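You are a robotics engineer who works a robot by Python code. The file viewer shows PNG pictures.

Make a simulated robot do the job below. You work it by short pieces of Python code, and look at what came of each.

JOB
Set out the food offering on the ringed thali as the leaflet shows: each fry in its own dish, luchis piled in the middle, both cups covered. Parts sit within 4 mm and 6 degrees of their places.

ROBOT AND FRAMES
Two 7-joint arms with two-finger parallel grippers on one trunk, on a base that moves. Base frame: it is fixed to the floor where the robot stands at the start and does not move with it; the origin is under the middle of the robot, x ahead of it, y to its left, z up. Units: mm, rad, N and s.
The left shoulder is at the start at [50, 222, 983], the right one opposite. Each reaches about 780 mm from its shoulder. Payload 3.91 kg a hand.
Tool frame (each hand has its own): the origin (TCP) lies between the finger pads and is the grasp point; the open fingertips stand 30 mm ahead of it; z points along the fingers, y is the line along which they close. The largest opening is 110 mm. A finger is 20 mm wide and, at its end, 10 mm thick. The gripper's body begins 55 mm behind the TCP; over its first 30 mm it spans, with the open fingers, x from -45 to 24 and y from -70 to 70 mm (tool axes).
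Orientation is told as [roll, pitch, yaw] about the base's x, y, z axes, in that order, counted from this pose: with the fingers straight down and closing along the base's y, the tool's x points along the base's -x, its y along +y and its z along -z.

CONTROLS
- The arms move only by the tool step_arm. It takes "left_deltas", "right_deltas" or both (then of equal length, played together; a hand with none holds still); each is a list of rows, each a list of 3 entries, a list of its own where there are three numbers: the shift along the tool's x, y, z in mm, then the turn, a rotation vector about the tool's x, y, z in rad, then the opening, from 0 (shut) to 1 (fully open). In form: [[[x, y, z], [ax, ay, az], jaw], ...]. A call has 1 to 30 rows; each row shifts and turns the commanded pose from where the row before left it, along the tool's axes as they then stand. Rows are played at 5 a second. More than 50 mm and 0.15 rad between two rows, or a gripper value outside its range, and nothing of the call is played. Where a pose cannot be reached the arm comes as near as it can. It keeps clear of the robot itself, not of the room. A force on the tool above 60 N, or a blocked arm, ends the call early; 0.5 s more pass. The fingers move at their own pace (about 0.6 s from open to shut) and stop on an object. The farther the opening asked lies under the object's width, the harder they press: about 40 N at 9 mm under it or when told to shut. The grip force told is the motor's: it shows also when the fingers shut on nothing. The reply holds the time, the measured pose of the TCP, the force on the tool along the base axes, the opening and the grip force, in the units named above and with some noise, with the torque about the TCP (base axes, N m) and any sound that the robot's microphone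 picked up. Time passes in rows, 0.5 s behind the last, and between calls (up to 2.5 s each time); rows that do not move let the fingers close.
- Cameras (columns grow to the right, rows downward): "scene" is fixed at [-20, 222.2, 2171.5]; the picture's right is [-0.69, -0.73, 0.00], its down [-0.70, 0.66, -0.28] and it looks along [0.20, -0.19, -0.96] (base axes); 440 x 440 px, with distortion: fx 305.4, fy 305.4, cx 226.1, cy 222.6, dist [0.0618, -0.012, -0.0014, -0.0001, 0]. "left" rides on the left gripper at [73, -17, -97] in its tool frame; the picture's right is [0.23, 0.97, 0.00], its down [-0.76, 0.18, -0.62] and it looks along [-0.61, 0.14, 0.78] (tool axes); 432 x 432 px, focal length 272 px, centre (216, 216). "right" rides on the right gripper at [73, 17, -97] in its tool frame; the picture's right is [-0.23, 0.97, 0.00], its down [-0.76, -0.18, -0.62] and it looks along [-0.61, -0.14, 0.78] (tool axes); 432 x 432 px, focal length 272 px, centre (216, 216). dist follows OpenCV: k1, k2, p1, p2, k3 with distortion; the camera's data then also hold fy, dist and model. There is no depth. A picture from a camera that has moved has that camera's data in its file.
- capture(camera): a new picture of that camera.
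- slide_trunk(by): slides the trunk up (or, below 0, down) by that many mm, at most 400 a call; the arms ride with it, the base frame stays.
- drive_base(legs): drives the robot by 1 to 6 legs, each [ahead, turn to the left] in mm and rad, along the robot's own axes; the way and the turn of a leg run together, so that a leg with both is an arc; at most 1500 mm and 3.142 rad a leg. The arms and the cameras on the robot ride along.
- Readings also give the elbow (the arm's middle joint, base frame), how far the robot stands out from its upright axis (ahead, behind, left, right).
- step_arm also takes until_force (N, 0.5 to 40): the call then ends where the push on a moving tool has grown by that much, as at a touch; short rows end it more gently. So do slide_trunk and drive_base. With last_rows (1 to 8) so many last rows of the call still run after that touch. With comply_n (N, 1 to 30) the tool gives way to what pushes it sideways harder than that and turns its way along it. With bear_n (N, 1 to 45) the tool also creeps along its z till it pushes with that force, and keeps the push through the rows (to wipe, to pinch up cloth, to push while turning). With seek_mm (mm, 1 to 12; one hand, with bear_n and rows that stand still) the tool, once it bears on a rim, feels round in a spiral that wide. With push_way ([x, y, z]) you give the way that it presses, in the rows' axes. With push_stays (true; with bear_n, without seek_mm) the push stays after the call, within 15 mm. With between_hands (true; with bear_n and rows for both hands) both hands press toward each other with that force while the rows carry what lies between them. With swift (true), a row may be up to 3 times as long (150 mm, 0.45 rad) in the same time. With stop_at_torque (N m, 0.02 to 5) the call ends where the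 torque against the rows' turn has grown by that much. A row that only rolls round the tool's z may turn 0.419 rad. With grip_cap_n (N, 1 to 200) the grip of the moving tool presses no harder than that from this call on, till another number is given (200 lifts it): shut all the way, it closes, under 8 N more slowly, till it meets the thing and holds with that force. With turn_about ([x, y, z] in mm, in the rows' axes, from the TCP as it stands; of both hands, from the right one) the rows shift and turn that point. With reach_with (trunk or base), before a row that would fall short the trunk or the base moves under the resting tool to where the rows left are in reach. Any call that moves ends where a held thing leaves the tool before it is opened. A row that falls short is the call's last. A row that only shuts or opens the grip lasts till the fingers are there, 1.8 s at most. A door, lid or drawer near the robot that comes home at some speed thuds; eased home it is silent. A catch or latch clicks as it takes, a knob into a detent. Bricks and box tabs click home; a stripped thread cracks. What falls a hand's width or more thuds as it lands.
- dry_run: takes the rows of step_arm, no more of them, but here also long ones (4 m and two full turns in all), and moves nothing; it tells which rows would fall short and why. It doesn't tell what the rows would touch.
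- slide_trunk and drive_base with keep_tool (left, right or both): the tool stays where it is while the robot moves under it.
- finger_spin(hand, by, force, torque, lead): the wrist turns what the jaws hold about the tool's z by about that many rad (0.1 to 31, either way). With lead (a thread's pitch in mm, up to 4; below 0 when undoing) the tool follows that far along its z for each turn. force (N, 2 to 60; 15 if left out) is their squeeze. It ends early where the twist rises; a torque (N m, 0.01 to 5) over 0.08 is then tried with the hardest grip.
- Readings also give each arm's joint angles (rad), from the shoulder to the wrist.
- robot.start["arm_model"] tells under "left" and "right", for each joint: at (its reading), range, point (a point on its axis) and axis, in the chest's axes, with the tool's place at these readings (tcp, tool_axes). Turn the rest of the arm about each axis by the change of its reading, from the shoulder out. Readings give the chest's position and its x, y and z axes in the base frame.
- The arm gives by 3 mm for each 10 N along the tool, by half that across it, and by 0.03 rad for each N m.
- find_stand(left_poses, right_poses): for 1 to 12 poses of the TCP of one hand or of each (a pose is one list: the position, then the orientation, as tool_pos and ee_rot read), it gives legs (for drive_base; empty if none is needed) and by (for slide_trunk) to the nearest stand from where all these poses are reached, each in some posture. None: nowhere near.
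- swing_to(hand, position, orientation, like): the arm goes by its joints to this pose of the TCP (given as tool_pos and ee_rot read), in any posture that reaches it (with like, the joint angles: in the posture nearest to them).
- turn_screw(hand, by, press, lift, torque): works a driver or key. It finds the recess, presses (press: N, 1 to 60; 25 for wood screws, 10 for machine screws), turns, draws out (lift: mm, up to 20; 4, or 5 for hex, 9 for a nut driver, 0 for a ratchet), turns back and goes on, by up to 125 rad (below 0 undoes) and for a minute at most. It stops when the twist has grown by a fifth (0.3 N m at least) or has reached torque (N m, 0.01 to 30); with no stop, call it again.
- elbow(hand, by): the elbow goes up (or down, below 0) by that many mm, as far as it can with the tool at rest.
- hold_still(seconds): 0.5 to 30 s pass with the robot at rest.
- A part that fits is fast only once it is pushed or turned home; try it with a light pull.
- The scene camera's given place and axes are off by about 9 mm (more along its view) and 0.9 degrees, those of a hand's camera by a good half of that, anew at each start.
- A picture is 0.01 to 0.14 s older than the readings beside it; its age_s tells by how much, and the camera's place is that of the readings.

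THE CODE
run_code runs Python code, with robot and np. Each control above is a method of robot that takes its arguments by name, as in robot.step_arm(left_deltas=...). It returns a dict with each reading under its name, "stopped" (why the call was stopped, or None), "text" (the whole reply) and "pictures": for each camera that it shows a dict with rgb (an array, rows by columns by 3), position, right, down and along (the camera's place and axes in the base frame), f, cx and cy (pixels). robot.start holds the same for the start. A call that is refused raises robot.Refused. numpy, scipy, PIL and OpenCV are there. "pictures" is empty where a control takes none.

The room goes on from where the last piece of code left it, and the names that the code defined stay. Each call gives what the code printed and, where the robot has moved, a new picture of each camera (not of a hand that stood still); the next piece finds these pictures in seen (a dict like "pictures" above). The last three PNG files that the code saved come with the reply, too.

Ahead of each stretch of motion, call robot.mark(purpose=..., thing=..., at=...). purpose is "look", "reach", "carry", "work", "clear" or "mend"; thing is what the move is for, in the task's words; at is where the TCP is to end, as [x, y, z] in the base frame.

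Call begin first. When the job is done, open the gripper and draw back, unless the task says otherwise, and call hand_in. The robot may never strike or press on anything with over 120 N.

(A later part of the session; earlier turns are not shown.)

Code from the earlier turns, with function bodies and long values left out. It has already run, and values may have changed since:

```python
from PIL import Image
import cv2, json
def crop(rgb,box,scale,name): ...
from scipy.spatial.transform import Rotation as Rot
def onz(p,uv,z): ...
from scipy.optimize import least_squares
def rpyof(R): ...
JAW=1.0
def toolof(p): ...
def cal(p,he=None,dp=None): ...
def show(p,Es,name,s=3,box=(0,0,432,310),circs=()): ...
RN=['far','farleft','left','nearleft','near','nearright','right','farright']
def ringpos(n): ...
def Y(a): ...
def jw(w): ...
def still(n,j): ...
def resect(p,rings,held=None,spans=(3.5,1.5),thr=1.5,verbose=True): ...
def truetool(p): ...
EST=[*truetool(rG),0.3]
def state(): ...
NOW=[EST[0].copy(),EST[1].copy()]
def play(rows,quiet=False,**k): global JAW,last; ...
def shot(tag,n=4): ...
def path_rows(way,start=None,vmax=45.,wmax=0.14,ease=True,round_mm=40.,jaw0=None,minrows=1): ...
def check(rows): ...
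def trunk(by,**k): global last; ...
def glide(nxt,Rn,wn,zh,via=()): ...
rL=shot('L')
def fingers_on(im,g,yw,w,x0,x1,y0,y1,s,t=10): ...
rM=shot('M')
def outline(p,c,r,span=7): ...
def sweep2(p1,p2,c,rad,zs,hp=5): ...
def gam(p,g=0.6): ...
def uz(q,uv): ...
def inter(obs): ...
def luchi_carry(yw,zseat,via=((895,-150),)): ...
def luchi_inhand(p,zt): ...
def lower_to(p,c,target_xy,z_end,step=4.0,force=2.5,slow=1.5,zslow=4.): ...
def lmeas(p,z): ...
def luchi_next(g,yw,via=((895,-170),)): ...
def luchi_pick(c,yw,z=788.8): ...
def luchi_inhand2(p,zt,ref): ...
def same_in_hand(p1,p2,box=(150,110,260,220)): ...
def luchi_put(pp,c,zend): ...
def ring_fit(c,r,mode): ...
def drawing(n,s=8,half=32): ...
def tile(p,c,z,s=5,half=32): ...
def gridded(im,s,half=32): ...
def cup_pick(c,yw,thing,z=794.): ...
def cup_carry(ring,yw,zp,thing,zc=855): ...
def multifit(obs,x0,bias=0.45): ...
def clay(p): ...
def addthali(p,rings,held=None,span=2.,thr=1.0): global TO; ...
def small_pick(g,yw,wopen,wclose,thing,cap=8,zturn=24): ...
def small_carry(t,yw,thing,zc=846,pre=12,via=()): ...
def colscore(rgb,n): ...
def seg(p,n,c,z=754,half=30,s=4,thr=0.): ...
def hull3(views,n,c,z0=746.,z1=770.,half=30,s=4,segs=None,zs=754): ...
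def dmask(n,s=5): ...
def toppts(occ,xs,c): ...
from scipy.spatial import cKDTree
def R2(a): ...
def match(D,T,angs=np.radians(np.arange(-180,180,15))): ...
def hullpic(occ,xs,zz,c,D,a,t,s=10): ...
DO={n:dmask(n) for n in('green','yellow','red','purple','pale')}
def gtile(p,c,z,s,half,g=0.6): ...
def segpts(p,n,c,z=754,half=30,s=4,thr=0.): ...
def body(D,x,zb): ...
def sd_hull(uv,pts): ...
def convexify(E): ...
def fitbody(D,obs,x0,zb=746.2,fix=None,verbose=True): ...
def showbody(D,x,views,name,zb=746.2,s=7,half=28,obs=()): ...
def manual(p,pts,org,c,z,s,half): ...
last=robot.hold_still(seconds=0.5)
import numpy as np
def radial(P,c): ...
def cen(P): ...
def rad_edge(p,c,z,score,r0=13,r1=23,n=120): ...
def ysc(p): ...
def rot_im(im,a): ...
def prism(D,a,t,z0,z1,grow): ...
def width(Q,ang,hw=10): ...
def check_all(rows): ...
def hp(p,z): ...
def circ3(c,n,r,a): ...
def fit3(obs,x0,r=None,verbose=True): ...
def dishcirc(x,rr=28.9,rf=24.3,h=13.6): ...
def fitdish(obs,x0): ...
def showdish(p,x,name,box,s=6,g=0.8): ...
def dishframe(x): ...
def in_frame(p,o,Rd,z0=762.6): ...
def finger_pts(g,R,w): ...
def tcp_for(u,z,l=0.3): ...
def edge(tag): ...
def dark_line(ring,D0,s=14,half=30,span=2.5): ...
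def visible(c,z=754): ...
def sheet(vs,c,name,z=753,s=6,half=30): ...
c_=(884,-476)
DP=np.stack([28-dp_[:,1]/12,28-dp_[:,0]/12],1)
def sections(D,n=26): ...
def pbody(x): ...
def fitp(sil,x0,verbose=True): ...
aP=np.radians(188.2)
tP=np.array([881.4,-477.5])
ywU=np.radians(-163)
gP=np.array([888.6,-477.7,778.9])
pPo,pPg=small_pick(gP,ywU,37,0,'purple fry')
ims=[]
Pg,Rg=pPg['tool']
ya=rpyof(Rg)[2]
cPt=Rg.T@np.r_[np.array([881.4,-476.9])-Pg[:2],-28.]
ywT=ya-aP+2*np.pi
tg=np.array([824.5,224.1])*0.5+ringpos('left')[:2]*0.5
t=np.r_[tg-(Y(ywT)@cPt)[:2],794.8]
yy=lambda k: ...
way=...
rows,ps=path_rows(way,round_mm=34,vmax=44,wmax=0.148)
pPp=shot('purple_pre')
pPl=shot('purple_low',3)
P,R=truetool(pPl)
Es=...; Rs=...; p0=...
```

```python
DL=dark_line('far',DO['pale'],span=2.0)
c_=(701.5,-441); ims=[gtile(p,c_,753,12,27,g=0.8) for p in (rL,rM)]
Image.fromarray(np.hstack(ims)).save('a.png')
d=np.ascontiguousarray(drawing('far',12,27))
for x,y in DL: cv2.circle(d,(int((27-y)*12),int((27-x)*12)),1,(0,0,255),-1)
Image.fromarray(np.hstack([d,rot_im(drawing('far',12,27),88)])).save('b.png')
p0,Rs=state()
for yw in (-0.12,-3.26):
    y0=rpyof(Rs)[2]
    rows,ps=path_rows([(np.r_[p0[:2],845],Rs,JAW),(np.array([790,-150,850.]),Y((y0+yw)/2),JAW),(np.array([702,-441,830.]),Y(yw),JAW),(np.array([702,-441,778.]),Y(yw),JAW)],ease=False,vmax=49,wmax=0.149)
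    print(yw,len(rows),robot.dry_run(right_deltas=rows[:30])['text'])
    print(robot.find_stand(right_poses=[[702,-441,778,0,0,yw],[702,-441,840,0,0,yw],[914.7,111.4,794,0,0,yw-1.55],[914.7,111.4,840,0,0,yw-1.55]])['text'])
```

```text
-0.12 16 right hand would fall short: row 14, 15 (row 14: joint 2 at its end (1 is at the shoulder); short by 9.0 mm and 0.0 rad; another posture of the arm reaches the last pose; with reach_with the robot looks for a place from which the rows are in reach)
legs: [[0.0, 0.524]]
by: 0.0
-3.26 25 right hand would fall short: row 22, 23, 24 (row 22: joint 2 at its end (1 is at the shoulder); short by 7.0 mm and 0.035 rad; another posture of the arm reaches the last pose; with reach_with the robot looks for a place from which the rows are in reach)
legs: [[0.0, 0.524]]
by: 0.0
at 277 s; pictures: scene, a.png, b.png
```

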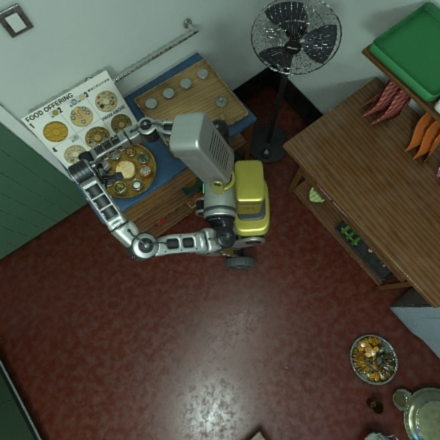

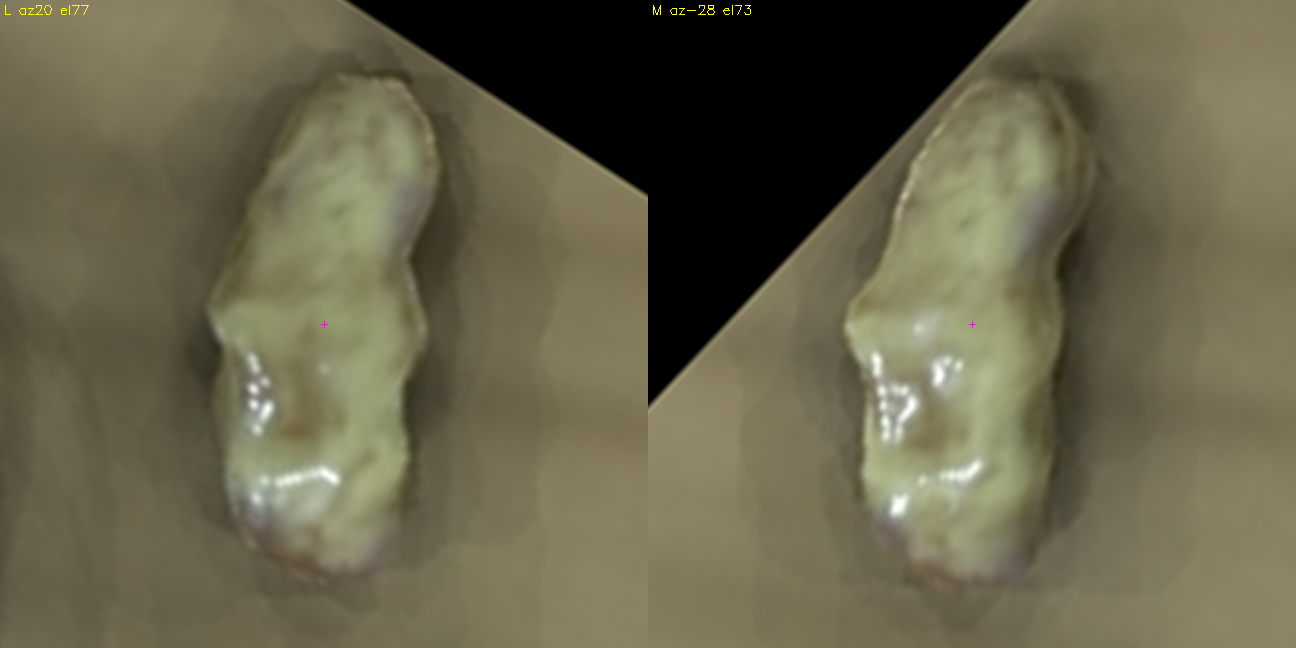

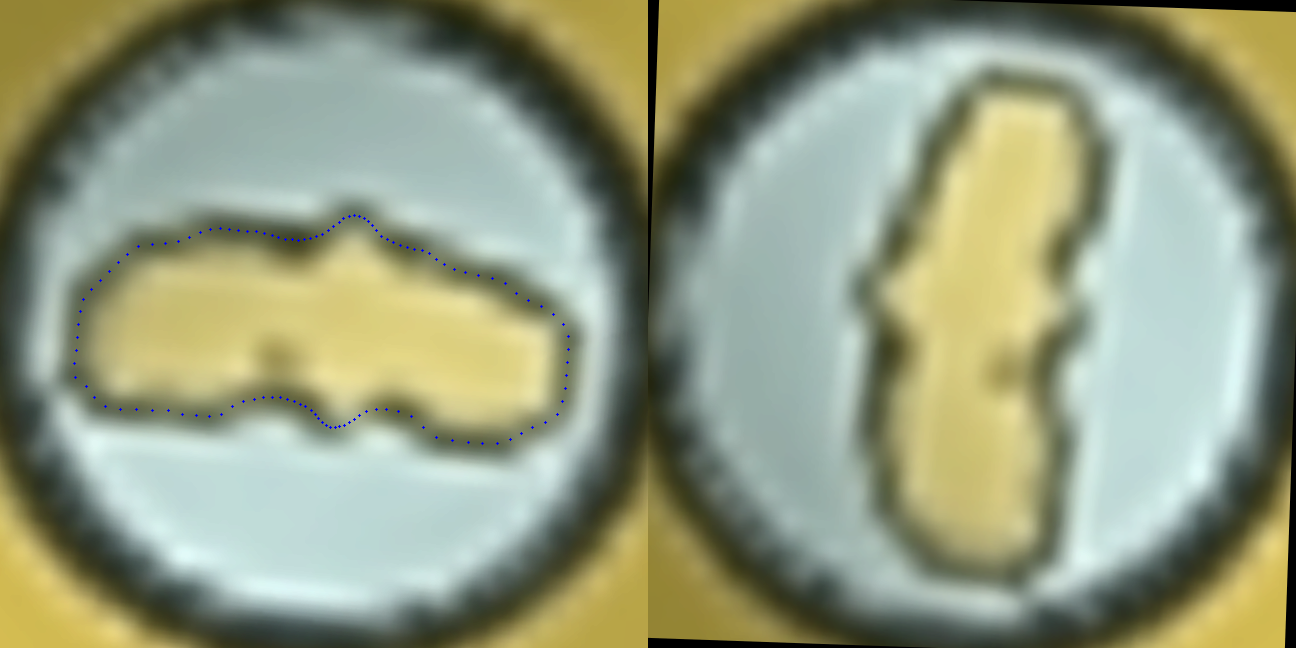

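```python
oL=[(rL,manual(rL,[(350,74),(395,77),(425,115),(440,165),(430,215),(412,260),(427,325),(408,390),(409,460),(400,525),(375,565),(330,580),(280,568),(240,535),(226,480),(216,410),(220,345),(208,312),(235,255),(265,180),(300,110)],(0,0),c_,753,12,27)),
(rM,manual(rM,[(1000,77),(1050,80),(1082,120),(1096,165),(1083,215),(1060,260),(1061,325),(1055,400),(1054,470),(1045,535),(1020,572),(965,584),(915,570),(880,535),(863,480),(864,400),(847,325),(855,298),(880,265),(905,190),(935,125),(965,90)],(648,0),c_,753,12,27))]
DLd=np.concatenate([np.linspace(DL[i],DL[(i+1)%len(DL)],6,endpoint=False) for i in range(len(DL))])
for p,E in oL:
    T=onz(cal(p),E,753)[:,:2]; tr=cKDTree(DLd)
    s=least_squares(lambda x:tr.query((T-x[1:])@R2(x[0]))[0],[np.radians(88),701.5,-441],loss='soft_l1',f_scale=.6,x_scale=[.05,1,1]); print(p['tag'],np.degrees(s.x[0]),s.x[1:],np.sqrt(np.mean(s.fun**2)))
def longrows(way):
    p,R=state(); rr=[]
    for q,Rq in way:
        q=np.array(q,float); rr.append([(R.T@(q-p)).tolist(),Rot.from_matrix(R.T@Rq).as_rotvec().tolist(),0.3]); p,R=q,Rq
    return rr
p0,Rs=state()
for h in (40,70,100,140):
    H=np.array([0,0,h]); 
    w=[(np.r_[p0[:2],845],Rs),(np.array([790,-150,850.])-H,Y(0)),(np.array([702,-441,835.])-H,Y(-.12)),(np.array([702,-441,778.])-H,Y(-.12)),(np.array([702,-441,842.])-H,Y(-.12)),(np.array([914.7,111.4,842.])-H,Y(-1.67)),(np.array([914.7,111.4,784.])-H,Y(-1.67)),(np.array([914.7,111.4,842.])-H,Y(-1.67)),
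       (np.array([776.5,-501.8,842.])-H,Y(-1.8)),(np.array([776.5,-501.8,790.])-H,Y(-1.8)),(np.array([776.5,-501.8,860.])-H,Y(-1.8)),(np.array([733,55.5,860.])-H,Y(-1.3)),(np.array([733,55.5,820.])-H,Y(-1.3)),(np.array([806,-305,860.])-H,Y(-1.5)),(np.array([806,-305,790.])-H,Y(-1.5)),(np.array([748,201.4,865.])-H,Y(-1.3)),(np.array([748,201.4,820.])-H,Y(-1.3))]
    try: print(h,robot.dry_run(right_deltas=longrows(w[:12]))['text'])
    except Exception as e: print(h,e)
    try: print(h,'B',robot.dry_run(right_deltas=longrows(w[:2]+w[13:]))['text'])
    except Exception as e: print(h,e)
```

```text
L 88.76619682528464 [ 701.18 -440.28] 0.6230005107528777
M 87.9426971205551 [ 701.08 -440.15] 0.8053335916868979
40 right hand would fall short: row 6, 7, 8 (row 6: joint 1, 2 at its end (1 is at the shoulder); short by 49.0 mm and 0.122 rad; another posture of the arm reaches the last pose; with reach_with the robot looks for a place from which the rows are in reach)
40 B every row is in reach
70 every row is in reach
70 B every row is in reach
100 every row is in reach
100 B every row is in reach
140 every row is in reach
140 B every row is in reach
at 277 s; pictures: scene
```

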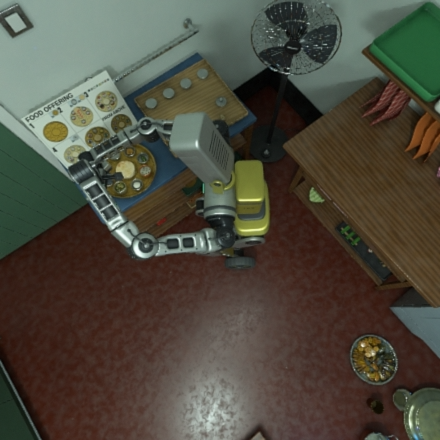

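```python
aL=np.radians(88.4); tL=np.array([701.1,-440.2]); ywL=np.radians(-6.4); gL=np.array([702.2,-440.0,781.])
p0,Rs=state(); robot.mark(purpose='clear',thing='purple fry',at=np.round(p0+[0,0,100]).tolist())
trunk(100)
pUp=shot('up100'); Es=resect(pUp,RN+['ctr']); show(pUp,Es,'b.png')
p0,Rs=state()
way=[(np.array([735,-300,858.]),Y(-0.07),jw(38)),(np.r_[gL[:2]+[2,20],846],Y(ywL),jw(38)),(np.r_[gL[:2],826],Y(ywL),jw(38))]
rows,ps=path_rows(way,round_mm=30,vmax=47); print(len(rows))
r2_,_=path_rows([(gL,Y(ywL),jw(38))],start=ps[-1],vmax=22); check_all(rows+r2_)
robot.mark(purpose='reach',thing='pale fry',at=np.round(gL).tolist())
play(rows); rX=shot('palehov')
im=np.ascontiguousarray(gtile(rX,c_,753,11,36,g=0.8))
for x,y in DL@R2(aL).T+tL-c_: cv2.circle(im,(int((36-y)*11),int((36-x)*11)),1,(0,0,255),-1)
fingers_on(im,gL,ywL,32,c_[0]-36,c_[0]+36,c_[1]-36,c_[1]+36,11)
Image.fromarray(im).save('a.png')
```

```text
trunk None meas-pred [ 0.35  0.25 -0.4 ] chest [307.8, -125.5, 1139.0] base [309.0, -124.3, 0.838] q [1.501, 0.213, -1.656, 0.721, -1.539, 1.457, -1.948]
   resect up100 [('far', 'out', 14), ('farleft', 'out', 22), ('left', 'out', 21), ('nearright', 'out', 12), ('right', 'out', 11), ('farright', 'out', 21), ('ctr', 'c', 38)] dp [ 0.3  -0.45 -0.58] [-0.02  0.61  0.06] cost 7.1
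18
t 283.1  now [ 702.99 -440.19  824.38] [   0.09   -0.6  -108.94] inn [ 1.32 -0.32 -2.69] F [0.2, -0.4, -0.1] w 38.3 gf 0.1
     q [1.002, 2.393, -2.023, 2.164, -1.679, 0.644, -2.475] elbow [546.4, -514.7, 1247.6] chest z 1141.6
at 283 s; pictures: scene, right, left, b.png, a.png
```

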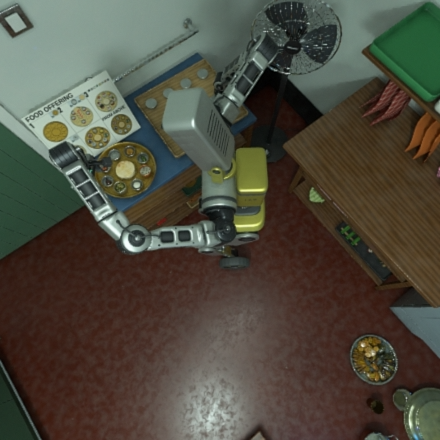

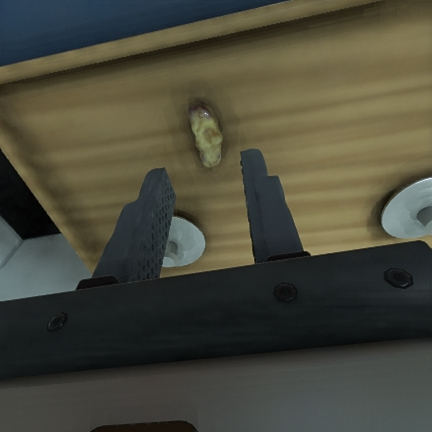

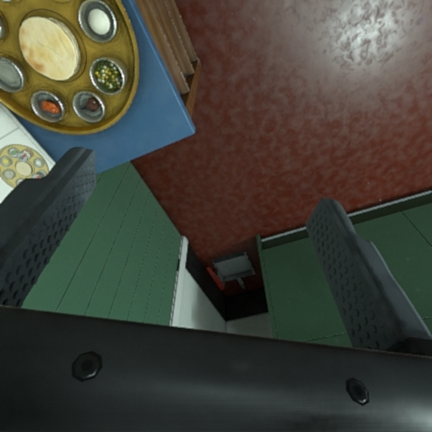

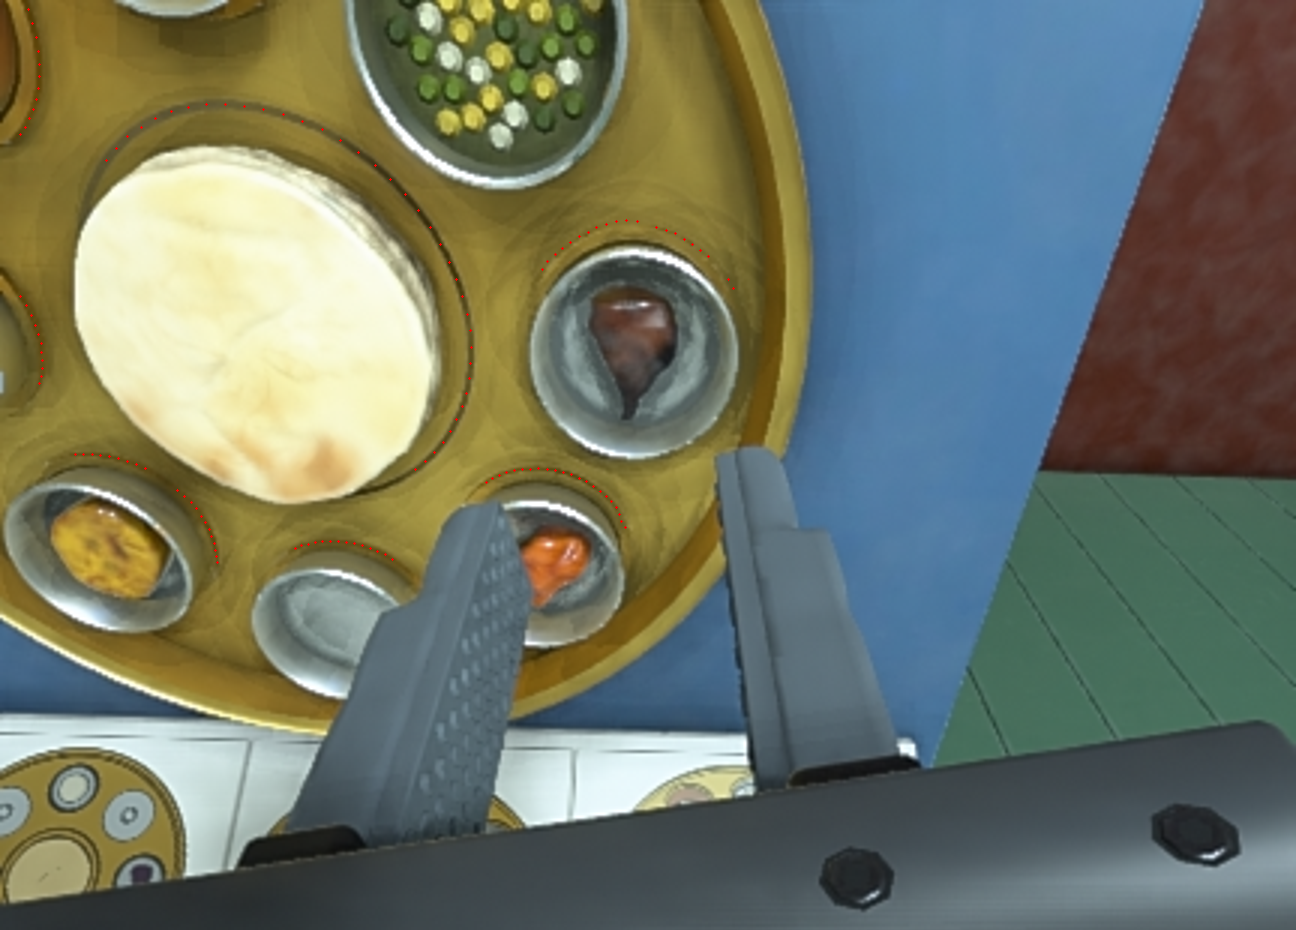

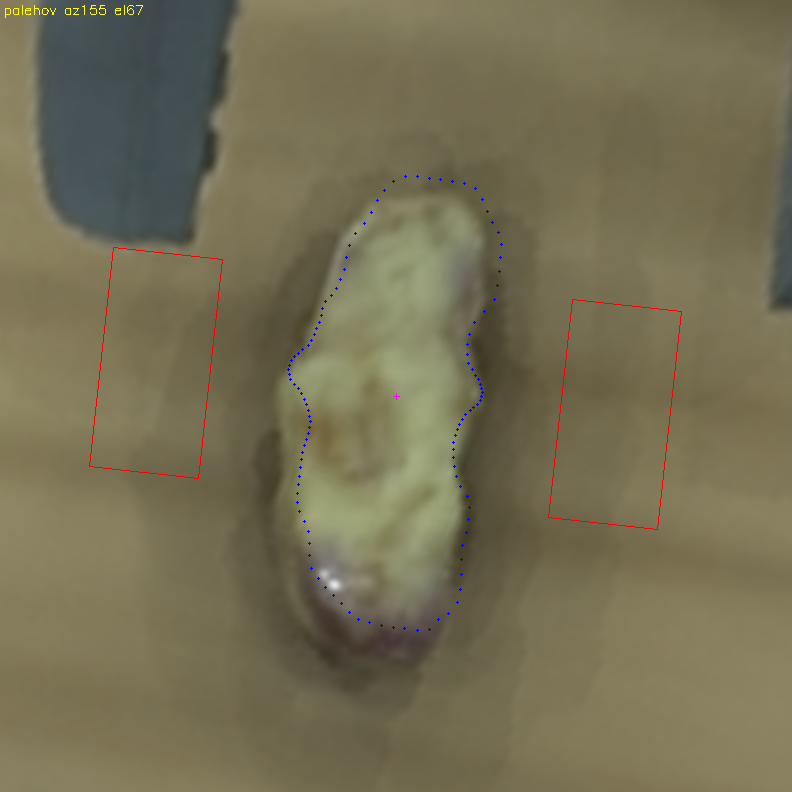

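```python
print(last['text'])
for i in range(3):
    r=robot.capture(camera='right'); pc_=r['pictures']['right']; print(toolof(pc_)[0])
print(state()[0],NOW[0])
```

```text
t: 283.1
left_tool_pos: [564.9, 260.2, 1221.2]
left_ee_rot: [0.001, 0.001, 0.836]
left_force: [0.0, 0.4, 0.6]
left_moment: [0.01, 0.01, -0.05]
left_width: 110.1
left_finger_force: 0.1
left_joint angles: [2.086, 0.246, -1.449, 1.134, -1.192, 1.99, -2.142]
left_elbow: [304.2, 285.5, 1286.9]
right_tool_pos: [704.4, -440.2, 822.6]
right_ee_rot: [0.0, -0.001, -0.106]
right_force: [0.2, -0.4, -0.1]
right_moment: [-0.02, 0.02, 0.03]
right_width: 38.3
right_finger_force: 0.1
right_joint angles: [1.002, 2.393, -2.023, 2.164, -1.679, 0.644, -2.475]
right_elbow: [546.4, -514.7, 1247.6]
right joints allow a turn about the tool's z of: [5.411, -0.524]
trunk travel left (down, up): [-383.0, 100.0]
robot x, y, heading: [308.9, -124.3, 0.838]
stands out: [507.0, 293.0, 342.0, 557.0]
chest position: [307.3, -126.9, 1141.6]
chest axes: [[0.6699, 0.7424, 0.0], [-0.7424, 0.6699, 0.0], [0.0, 0.0, 1.0]]
[ 702.44 -440.47  824.17]
[ 702.44 -440.47  824.17]
[ 702.44 -440.47  824.17]
[ 702.53 -440.08  825.33] [ 702.99 -440.19  824.38]
at 283 s; pictures: none, as the robot has not moved
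```

```python
NOW[0]=np.array([702.4,-440.3,824.8]); EST[0]=np.array([702.3,-440.2,825.5])
rX=shot('palehov2')
def pale_overlay(q,t_,a_,z=753,s=11,half=30):
    im=np.ascontiguousarray(gtile(q,c_,z,s,half,g=0.7))
    for x,y in DL@R2(a_).T+t_-c_: cv2.circle(im,(int((half-y)*s),int((half-x)*s)),1,(0,0,255),-1)
    return im
gL=np.array([701.2,-439.7,781.0]); tL=np.array([700.2,-440.0])
robot.mark(purpose='reach',thing='pale fry',at=np.round(gL).tolist())
rows,_=path_rows([(gL+[0,0,24],Y(ywL),jw(33)),(gL,Y(ywL),jw(33))],vmax=16,round_mm=12); check(rows); play(rows)
pLo=shot('pale_open')
Image.fromarray(np.hstack([pale_overlay(rX,tL,aL),pale_overlay(pLo,tL,aL)])).save('a.png')
```

```text
t 284.6  now [ 701.95 -439.34  780.11] [   0.06   -0.22 -107.69] inn [ 1.25  0.61 -1.48] F [0.7, 0.6, 0.4] w 33.9 gf 0.1
     q [1.019, 2.246, -2.159, 2.087, -1.812, 0.517, -2.33] elbow [587.3, -515.2, 1221.1] chest z 1140.4
at 285 s; pictures: scene, right, a.png
```

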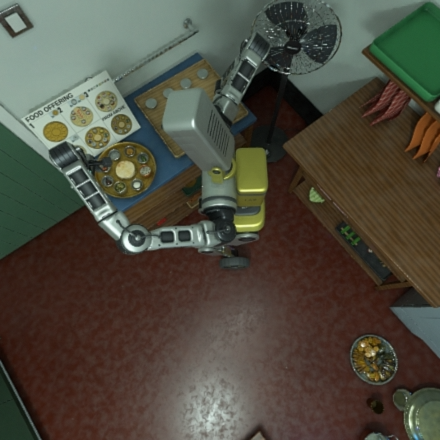

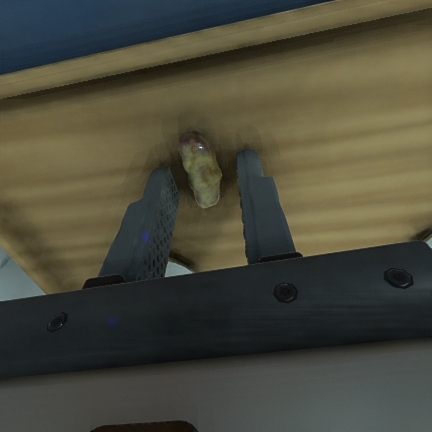

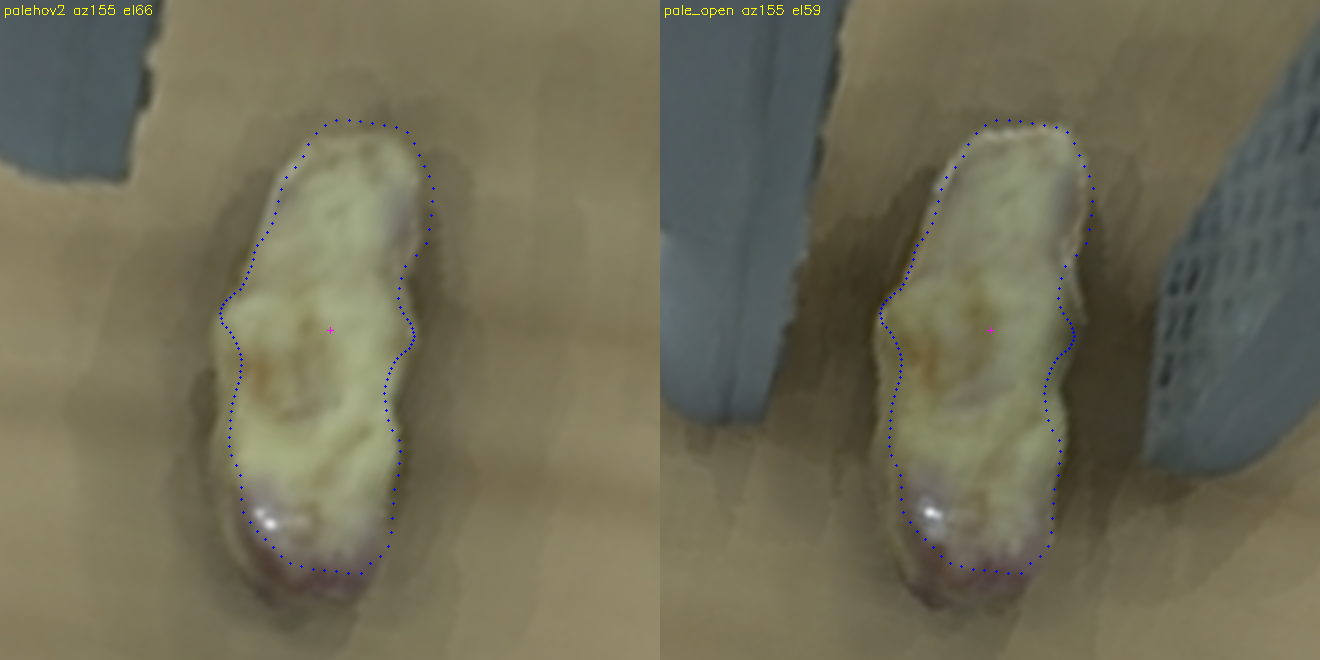

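```python
play(still(2,0),grip_cap_n=8,quiet=True)
pLg=shot('pale_grip')
Image.fromarray(np.hstack([pale_overlay(pLo,tL,aL),pale_overlay(pLg,tL,aL)])).save('a.png')
crop(np.hstack([gam(pLo,0.6)[115:225,150:270],gam(pLg,0.6)[115:225,150:270]]),(0,0,240,110),6,'b.png')
```

```text
t 286.4  now [ 702.11 -439.31  779.97] [   0.03   -0.33 -107.04] inn [ 1.    0.39 -1.1 ] F [0.2, 0.7, 0.4] w 17.0 gf 5.8
at 286 s; pictures: scene, right, a.png, b.png
```

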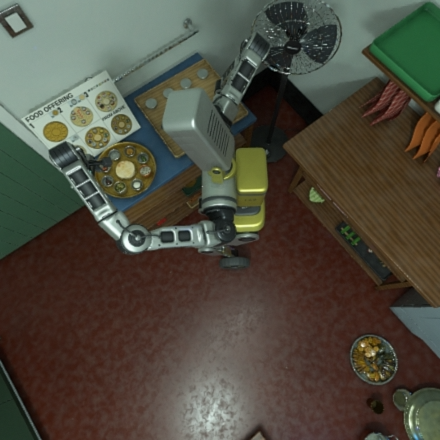

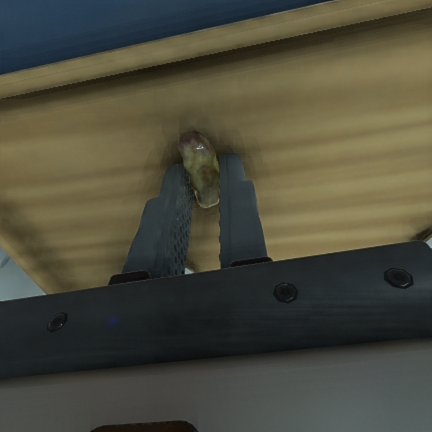

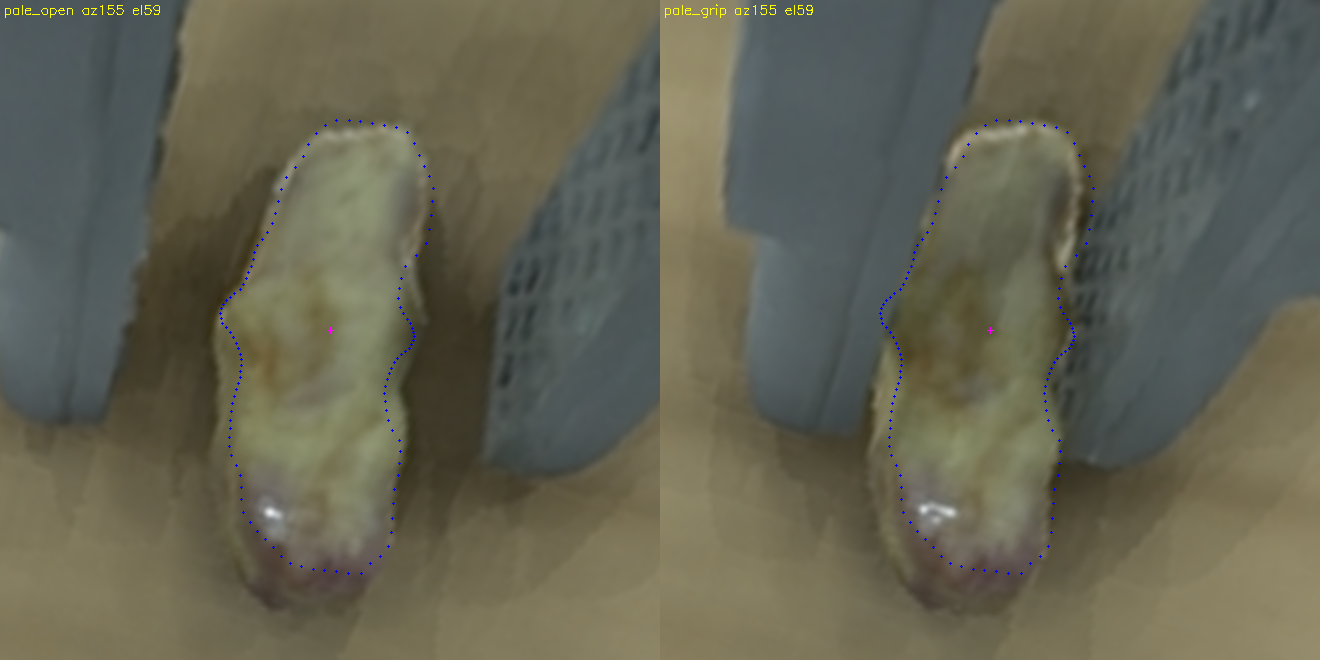

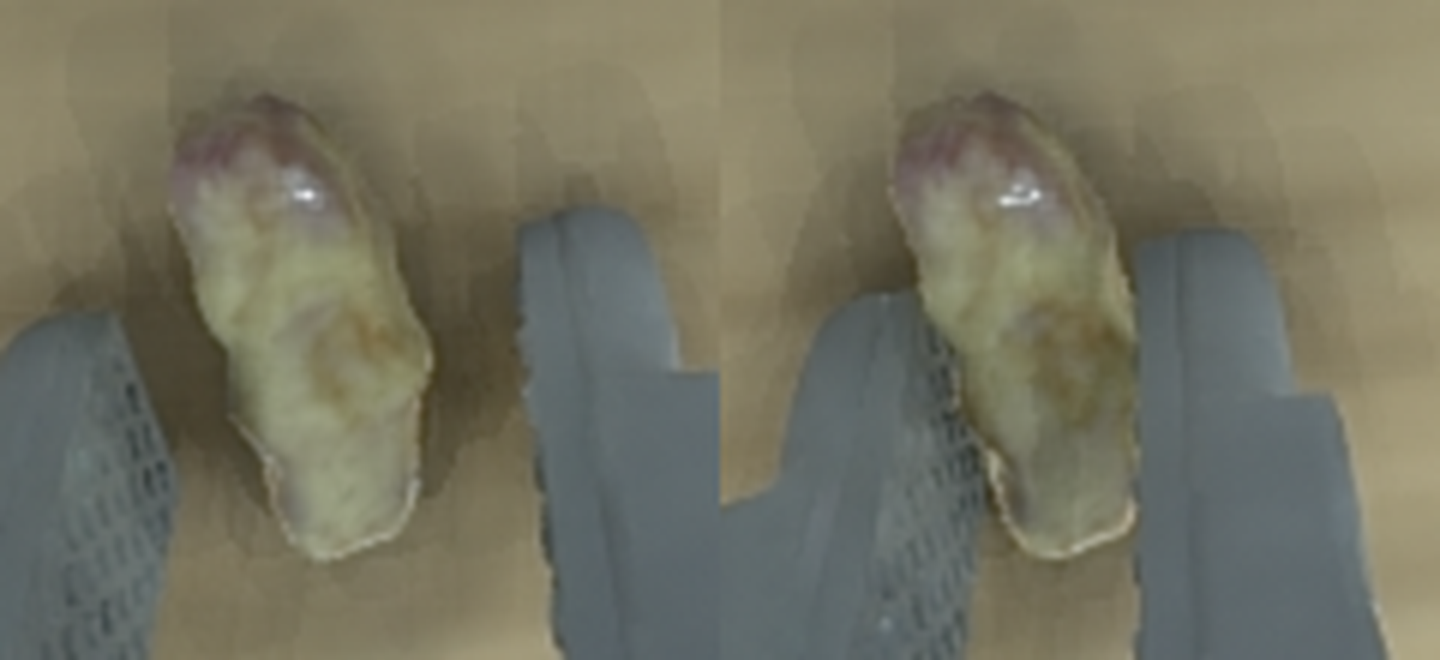

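```python
Pg,Rg=pLg['tool']; ya=rpyof(Rg)[2]; cLt=Rg.T@np.r_[np.array([700.0,-439.4])-Pg[:2],-28.]; ywT=ya-np.radians(89.3); print(cLt,ywT,ringpos('far'))
tg=np.array([914.6,111.4])*0.6+ringpos('far')[:2]*0.4
t=np.r_[tg-(Y(ywT)@cLt)[:2],789.0]
robot.mark(purpose='carry',thing='pale fry',at=np.round(t).tolist())
p0,Rs=state(); yy=lambda k:Y(ya+(ywT-ya)*k)
way=[(np.r_[p0[:2]+[3,4],836],Rs,JAW),(np.array([800,-165,846.]),yy(0.5),JAW),(np.r_[t[:2],842],yy(1),JAW),(np.r_[t[:2],805],yy(1),JAW)]
rows,ps=path_rows(way,round_mm=34,vmax=42,wmax=0.14); print(len(rows)); check_all(rows); play(rows)
pLp=shot('pale_pre'); Es=resect(pLp,RN+['ctr'],held=(24,12,38))
print(same_in_hand(pLg,pLp,box=(160,115,240,220))); P,R=truetool(pLp); print(P,rpyof(R))
show(pLp,Es,'a.png',circs=[(np.r_[914.6,111.4,762.6],28.9)])
crop(np.hstack([gam(pLg,0.6)[115:225,150:270],gam(pLp,0.7)[115:225,150:270]]),(0,0,240,110),6,'b.png')
```

```text
[ 2.1  -0.31 28.  ] -1.66561939107107 [916.02 111.04 744.69]
19
t 290.6  now [915.51 108.9  805.86] [    2.12     3.1  -1663.21] inn [ 0.38 -0.39  1.43] F [-0.6, 1.0, -0.6] w 17.0 gf 6.1
     q [1.262, 0.522, -1.457, 0.801, -1.737, 1.349, -0.361] elbow [773.4, -134.7, 1061.8] chest z 1140.6
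   resect pale_pre [('far', 'out', 22), ('farleft', 'out', 8), ('ctr', 'c', 23)] dp [ 0.16  0.13 -0.18] [ 0.51 -0.23  4.39] cost 5.5
(np.int64(0), np.int64(0), 0.48)
[916.   108.98 805.63] [ 0.    0.   -1.66]
at 291 s; pictures: scene, right, a.png, b.png
```

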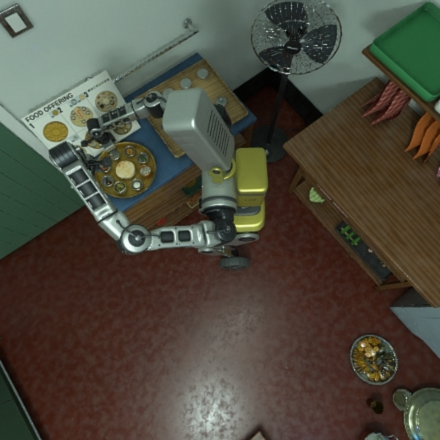

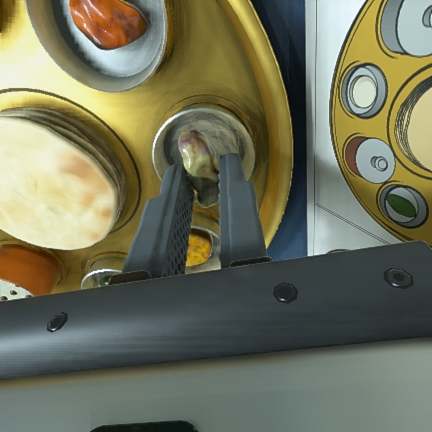

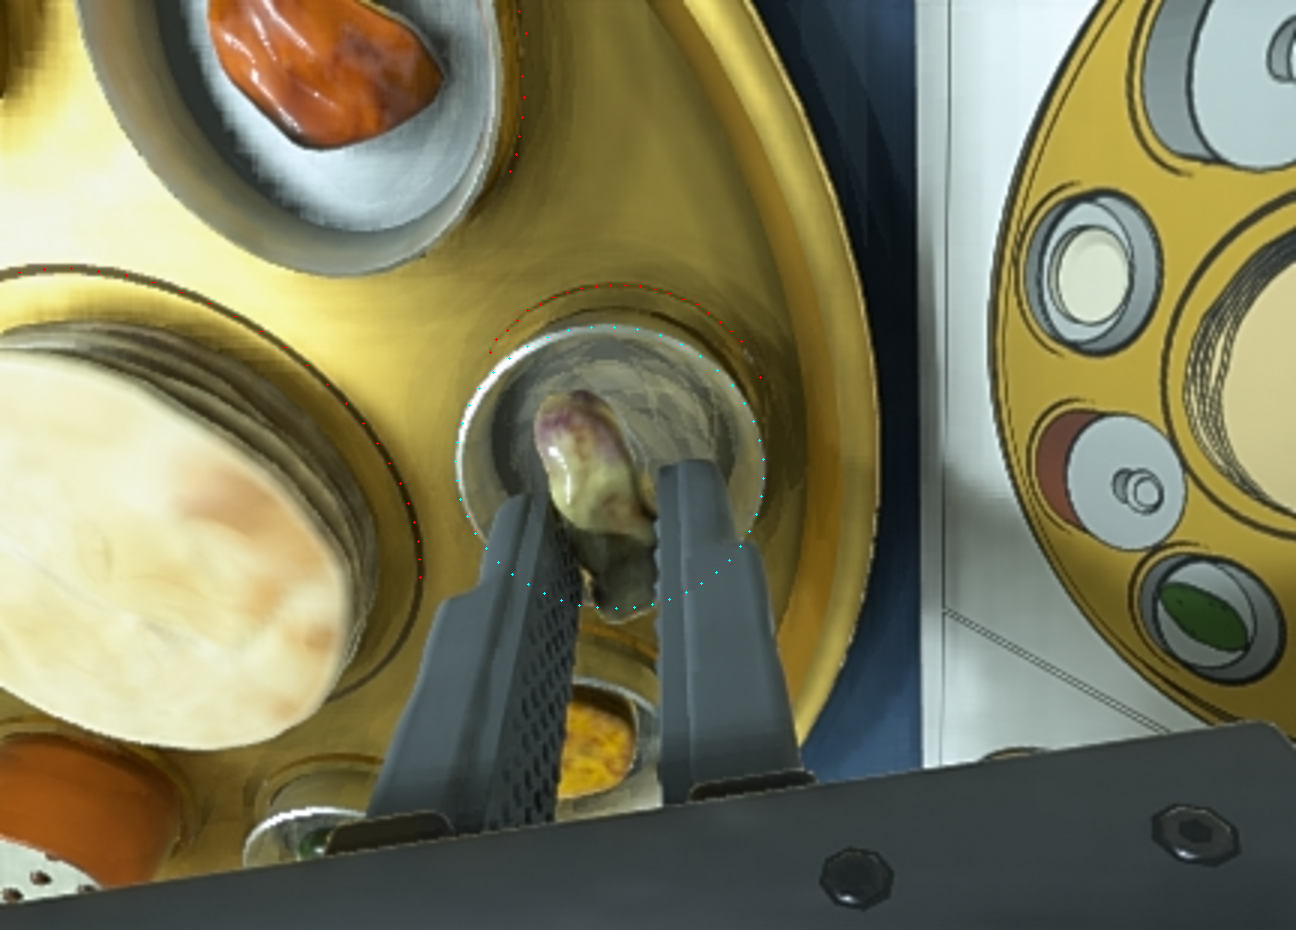

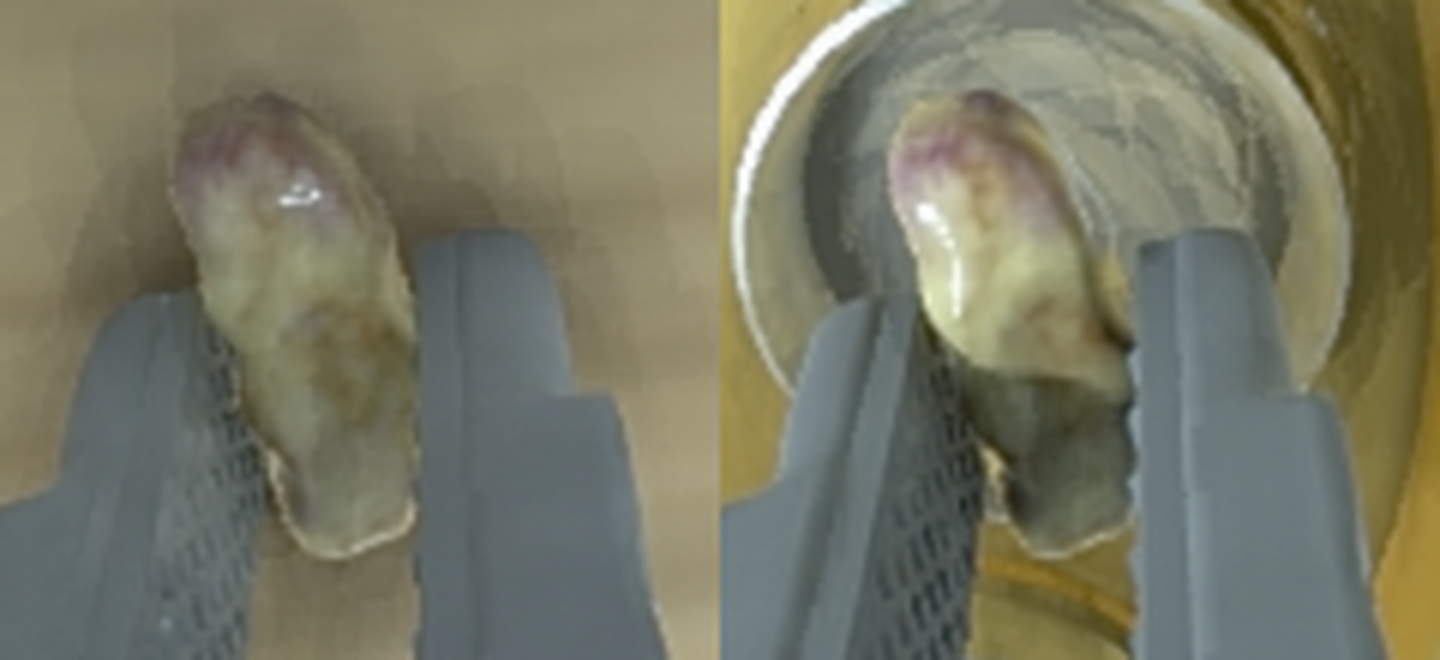

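```python
tg=np.array([914.7,111.2]); robot.mark(purpose='carry',thing='pale fry',at=np.round(t).tolist())
lower_to(pLp,cLt,tg,789.0,force=2.0,zslow=5.)
pLl=shot('pale_low',3); Es=resect(pLl,RN+['ctr'],held=(24,12,38)); P,R=truetool(pLl); print(P,(P+R@cLt),tg,rpyof(R)*1000)
showdish(pLl,np.r_[914.6,111.4,762.6,0,0],'b.png',(130,90,290,250),s=6)
if np.linalg.norm((P+R@cLt)[:2]-tg)<1.1 and not last['stopped']:
    p0,Rs=state(); robot.mark(purpose='clear',thing='pale fry',at=np.round(np.r_[p0[:2],830]).tolist())
    play(still(2,jw(20.6)),quiet=True)
    pLr=shot('pale_rel'); Es=resect(pLr,RN+['ctr'],held=(24,12,38))
    im=np.ascontiguousarray(gtile(pLr,tg,755.4,12,32,g=0.7))
    for x,y in DL: cv2.circle(im,(int((32-y)*12),int((32-x)*12)),1,(0,0,255),-1)
    Image.fromarray(im).save('a.png'); showdish(pLr,np.r_[914.6,111.4,762.6,0,0],'c.png',(130,90,290,250),s=6)
```

```text
off [ 1.25 -0.  ]
t 292.3  now [914.86 109.13 789.56] [    2.71     3.88 -1662.4 ] inn [1.23 0.15 1.39] F [-0.4, 0.0, 0.9] w 17.0 gf 6.0
   resect pale_low [('far', 'out', 22), ('farleft', 'out', 9), ('ctr', 'c', 20)] dp [-0.08 -0.12 -0.73] [ 0.43 -0.6   4.29] cost 7.9
[915.15 108.96 788.79] [915.12 111.19 760.8 ] [914.7 111.2] [    3.27     4.37 -1658.11]
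t 292.9  now [914.44 108.94 789.33] [    3.48     3.06 -1667.87] inn [ 0.01 -0.24  0.43] F [-0.2, -0.9, -0.2] w 21.1 gf 0.0
   resect pale_rel [('far', 'out', 23), ('farleft', 'out', 8), ('ctr', 'c', 19)] dp [ 0.13 -0.21 -0.34] [ 0.12 -0.41  0.66] cost 4.8
at 293 s; pictures: scene, right, b.png, a.png, c.png
```

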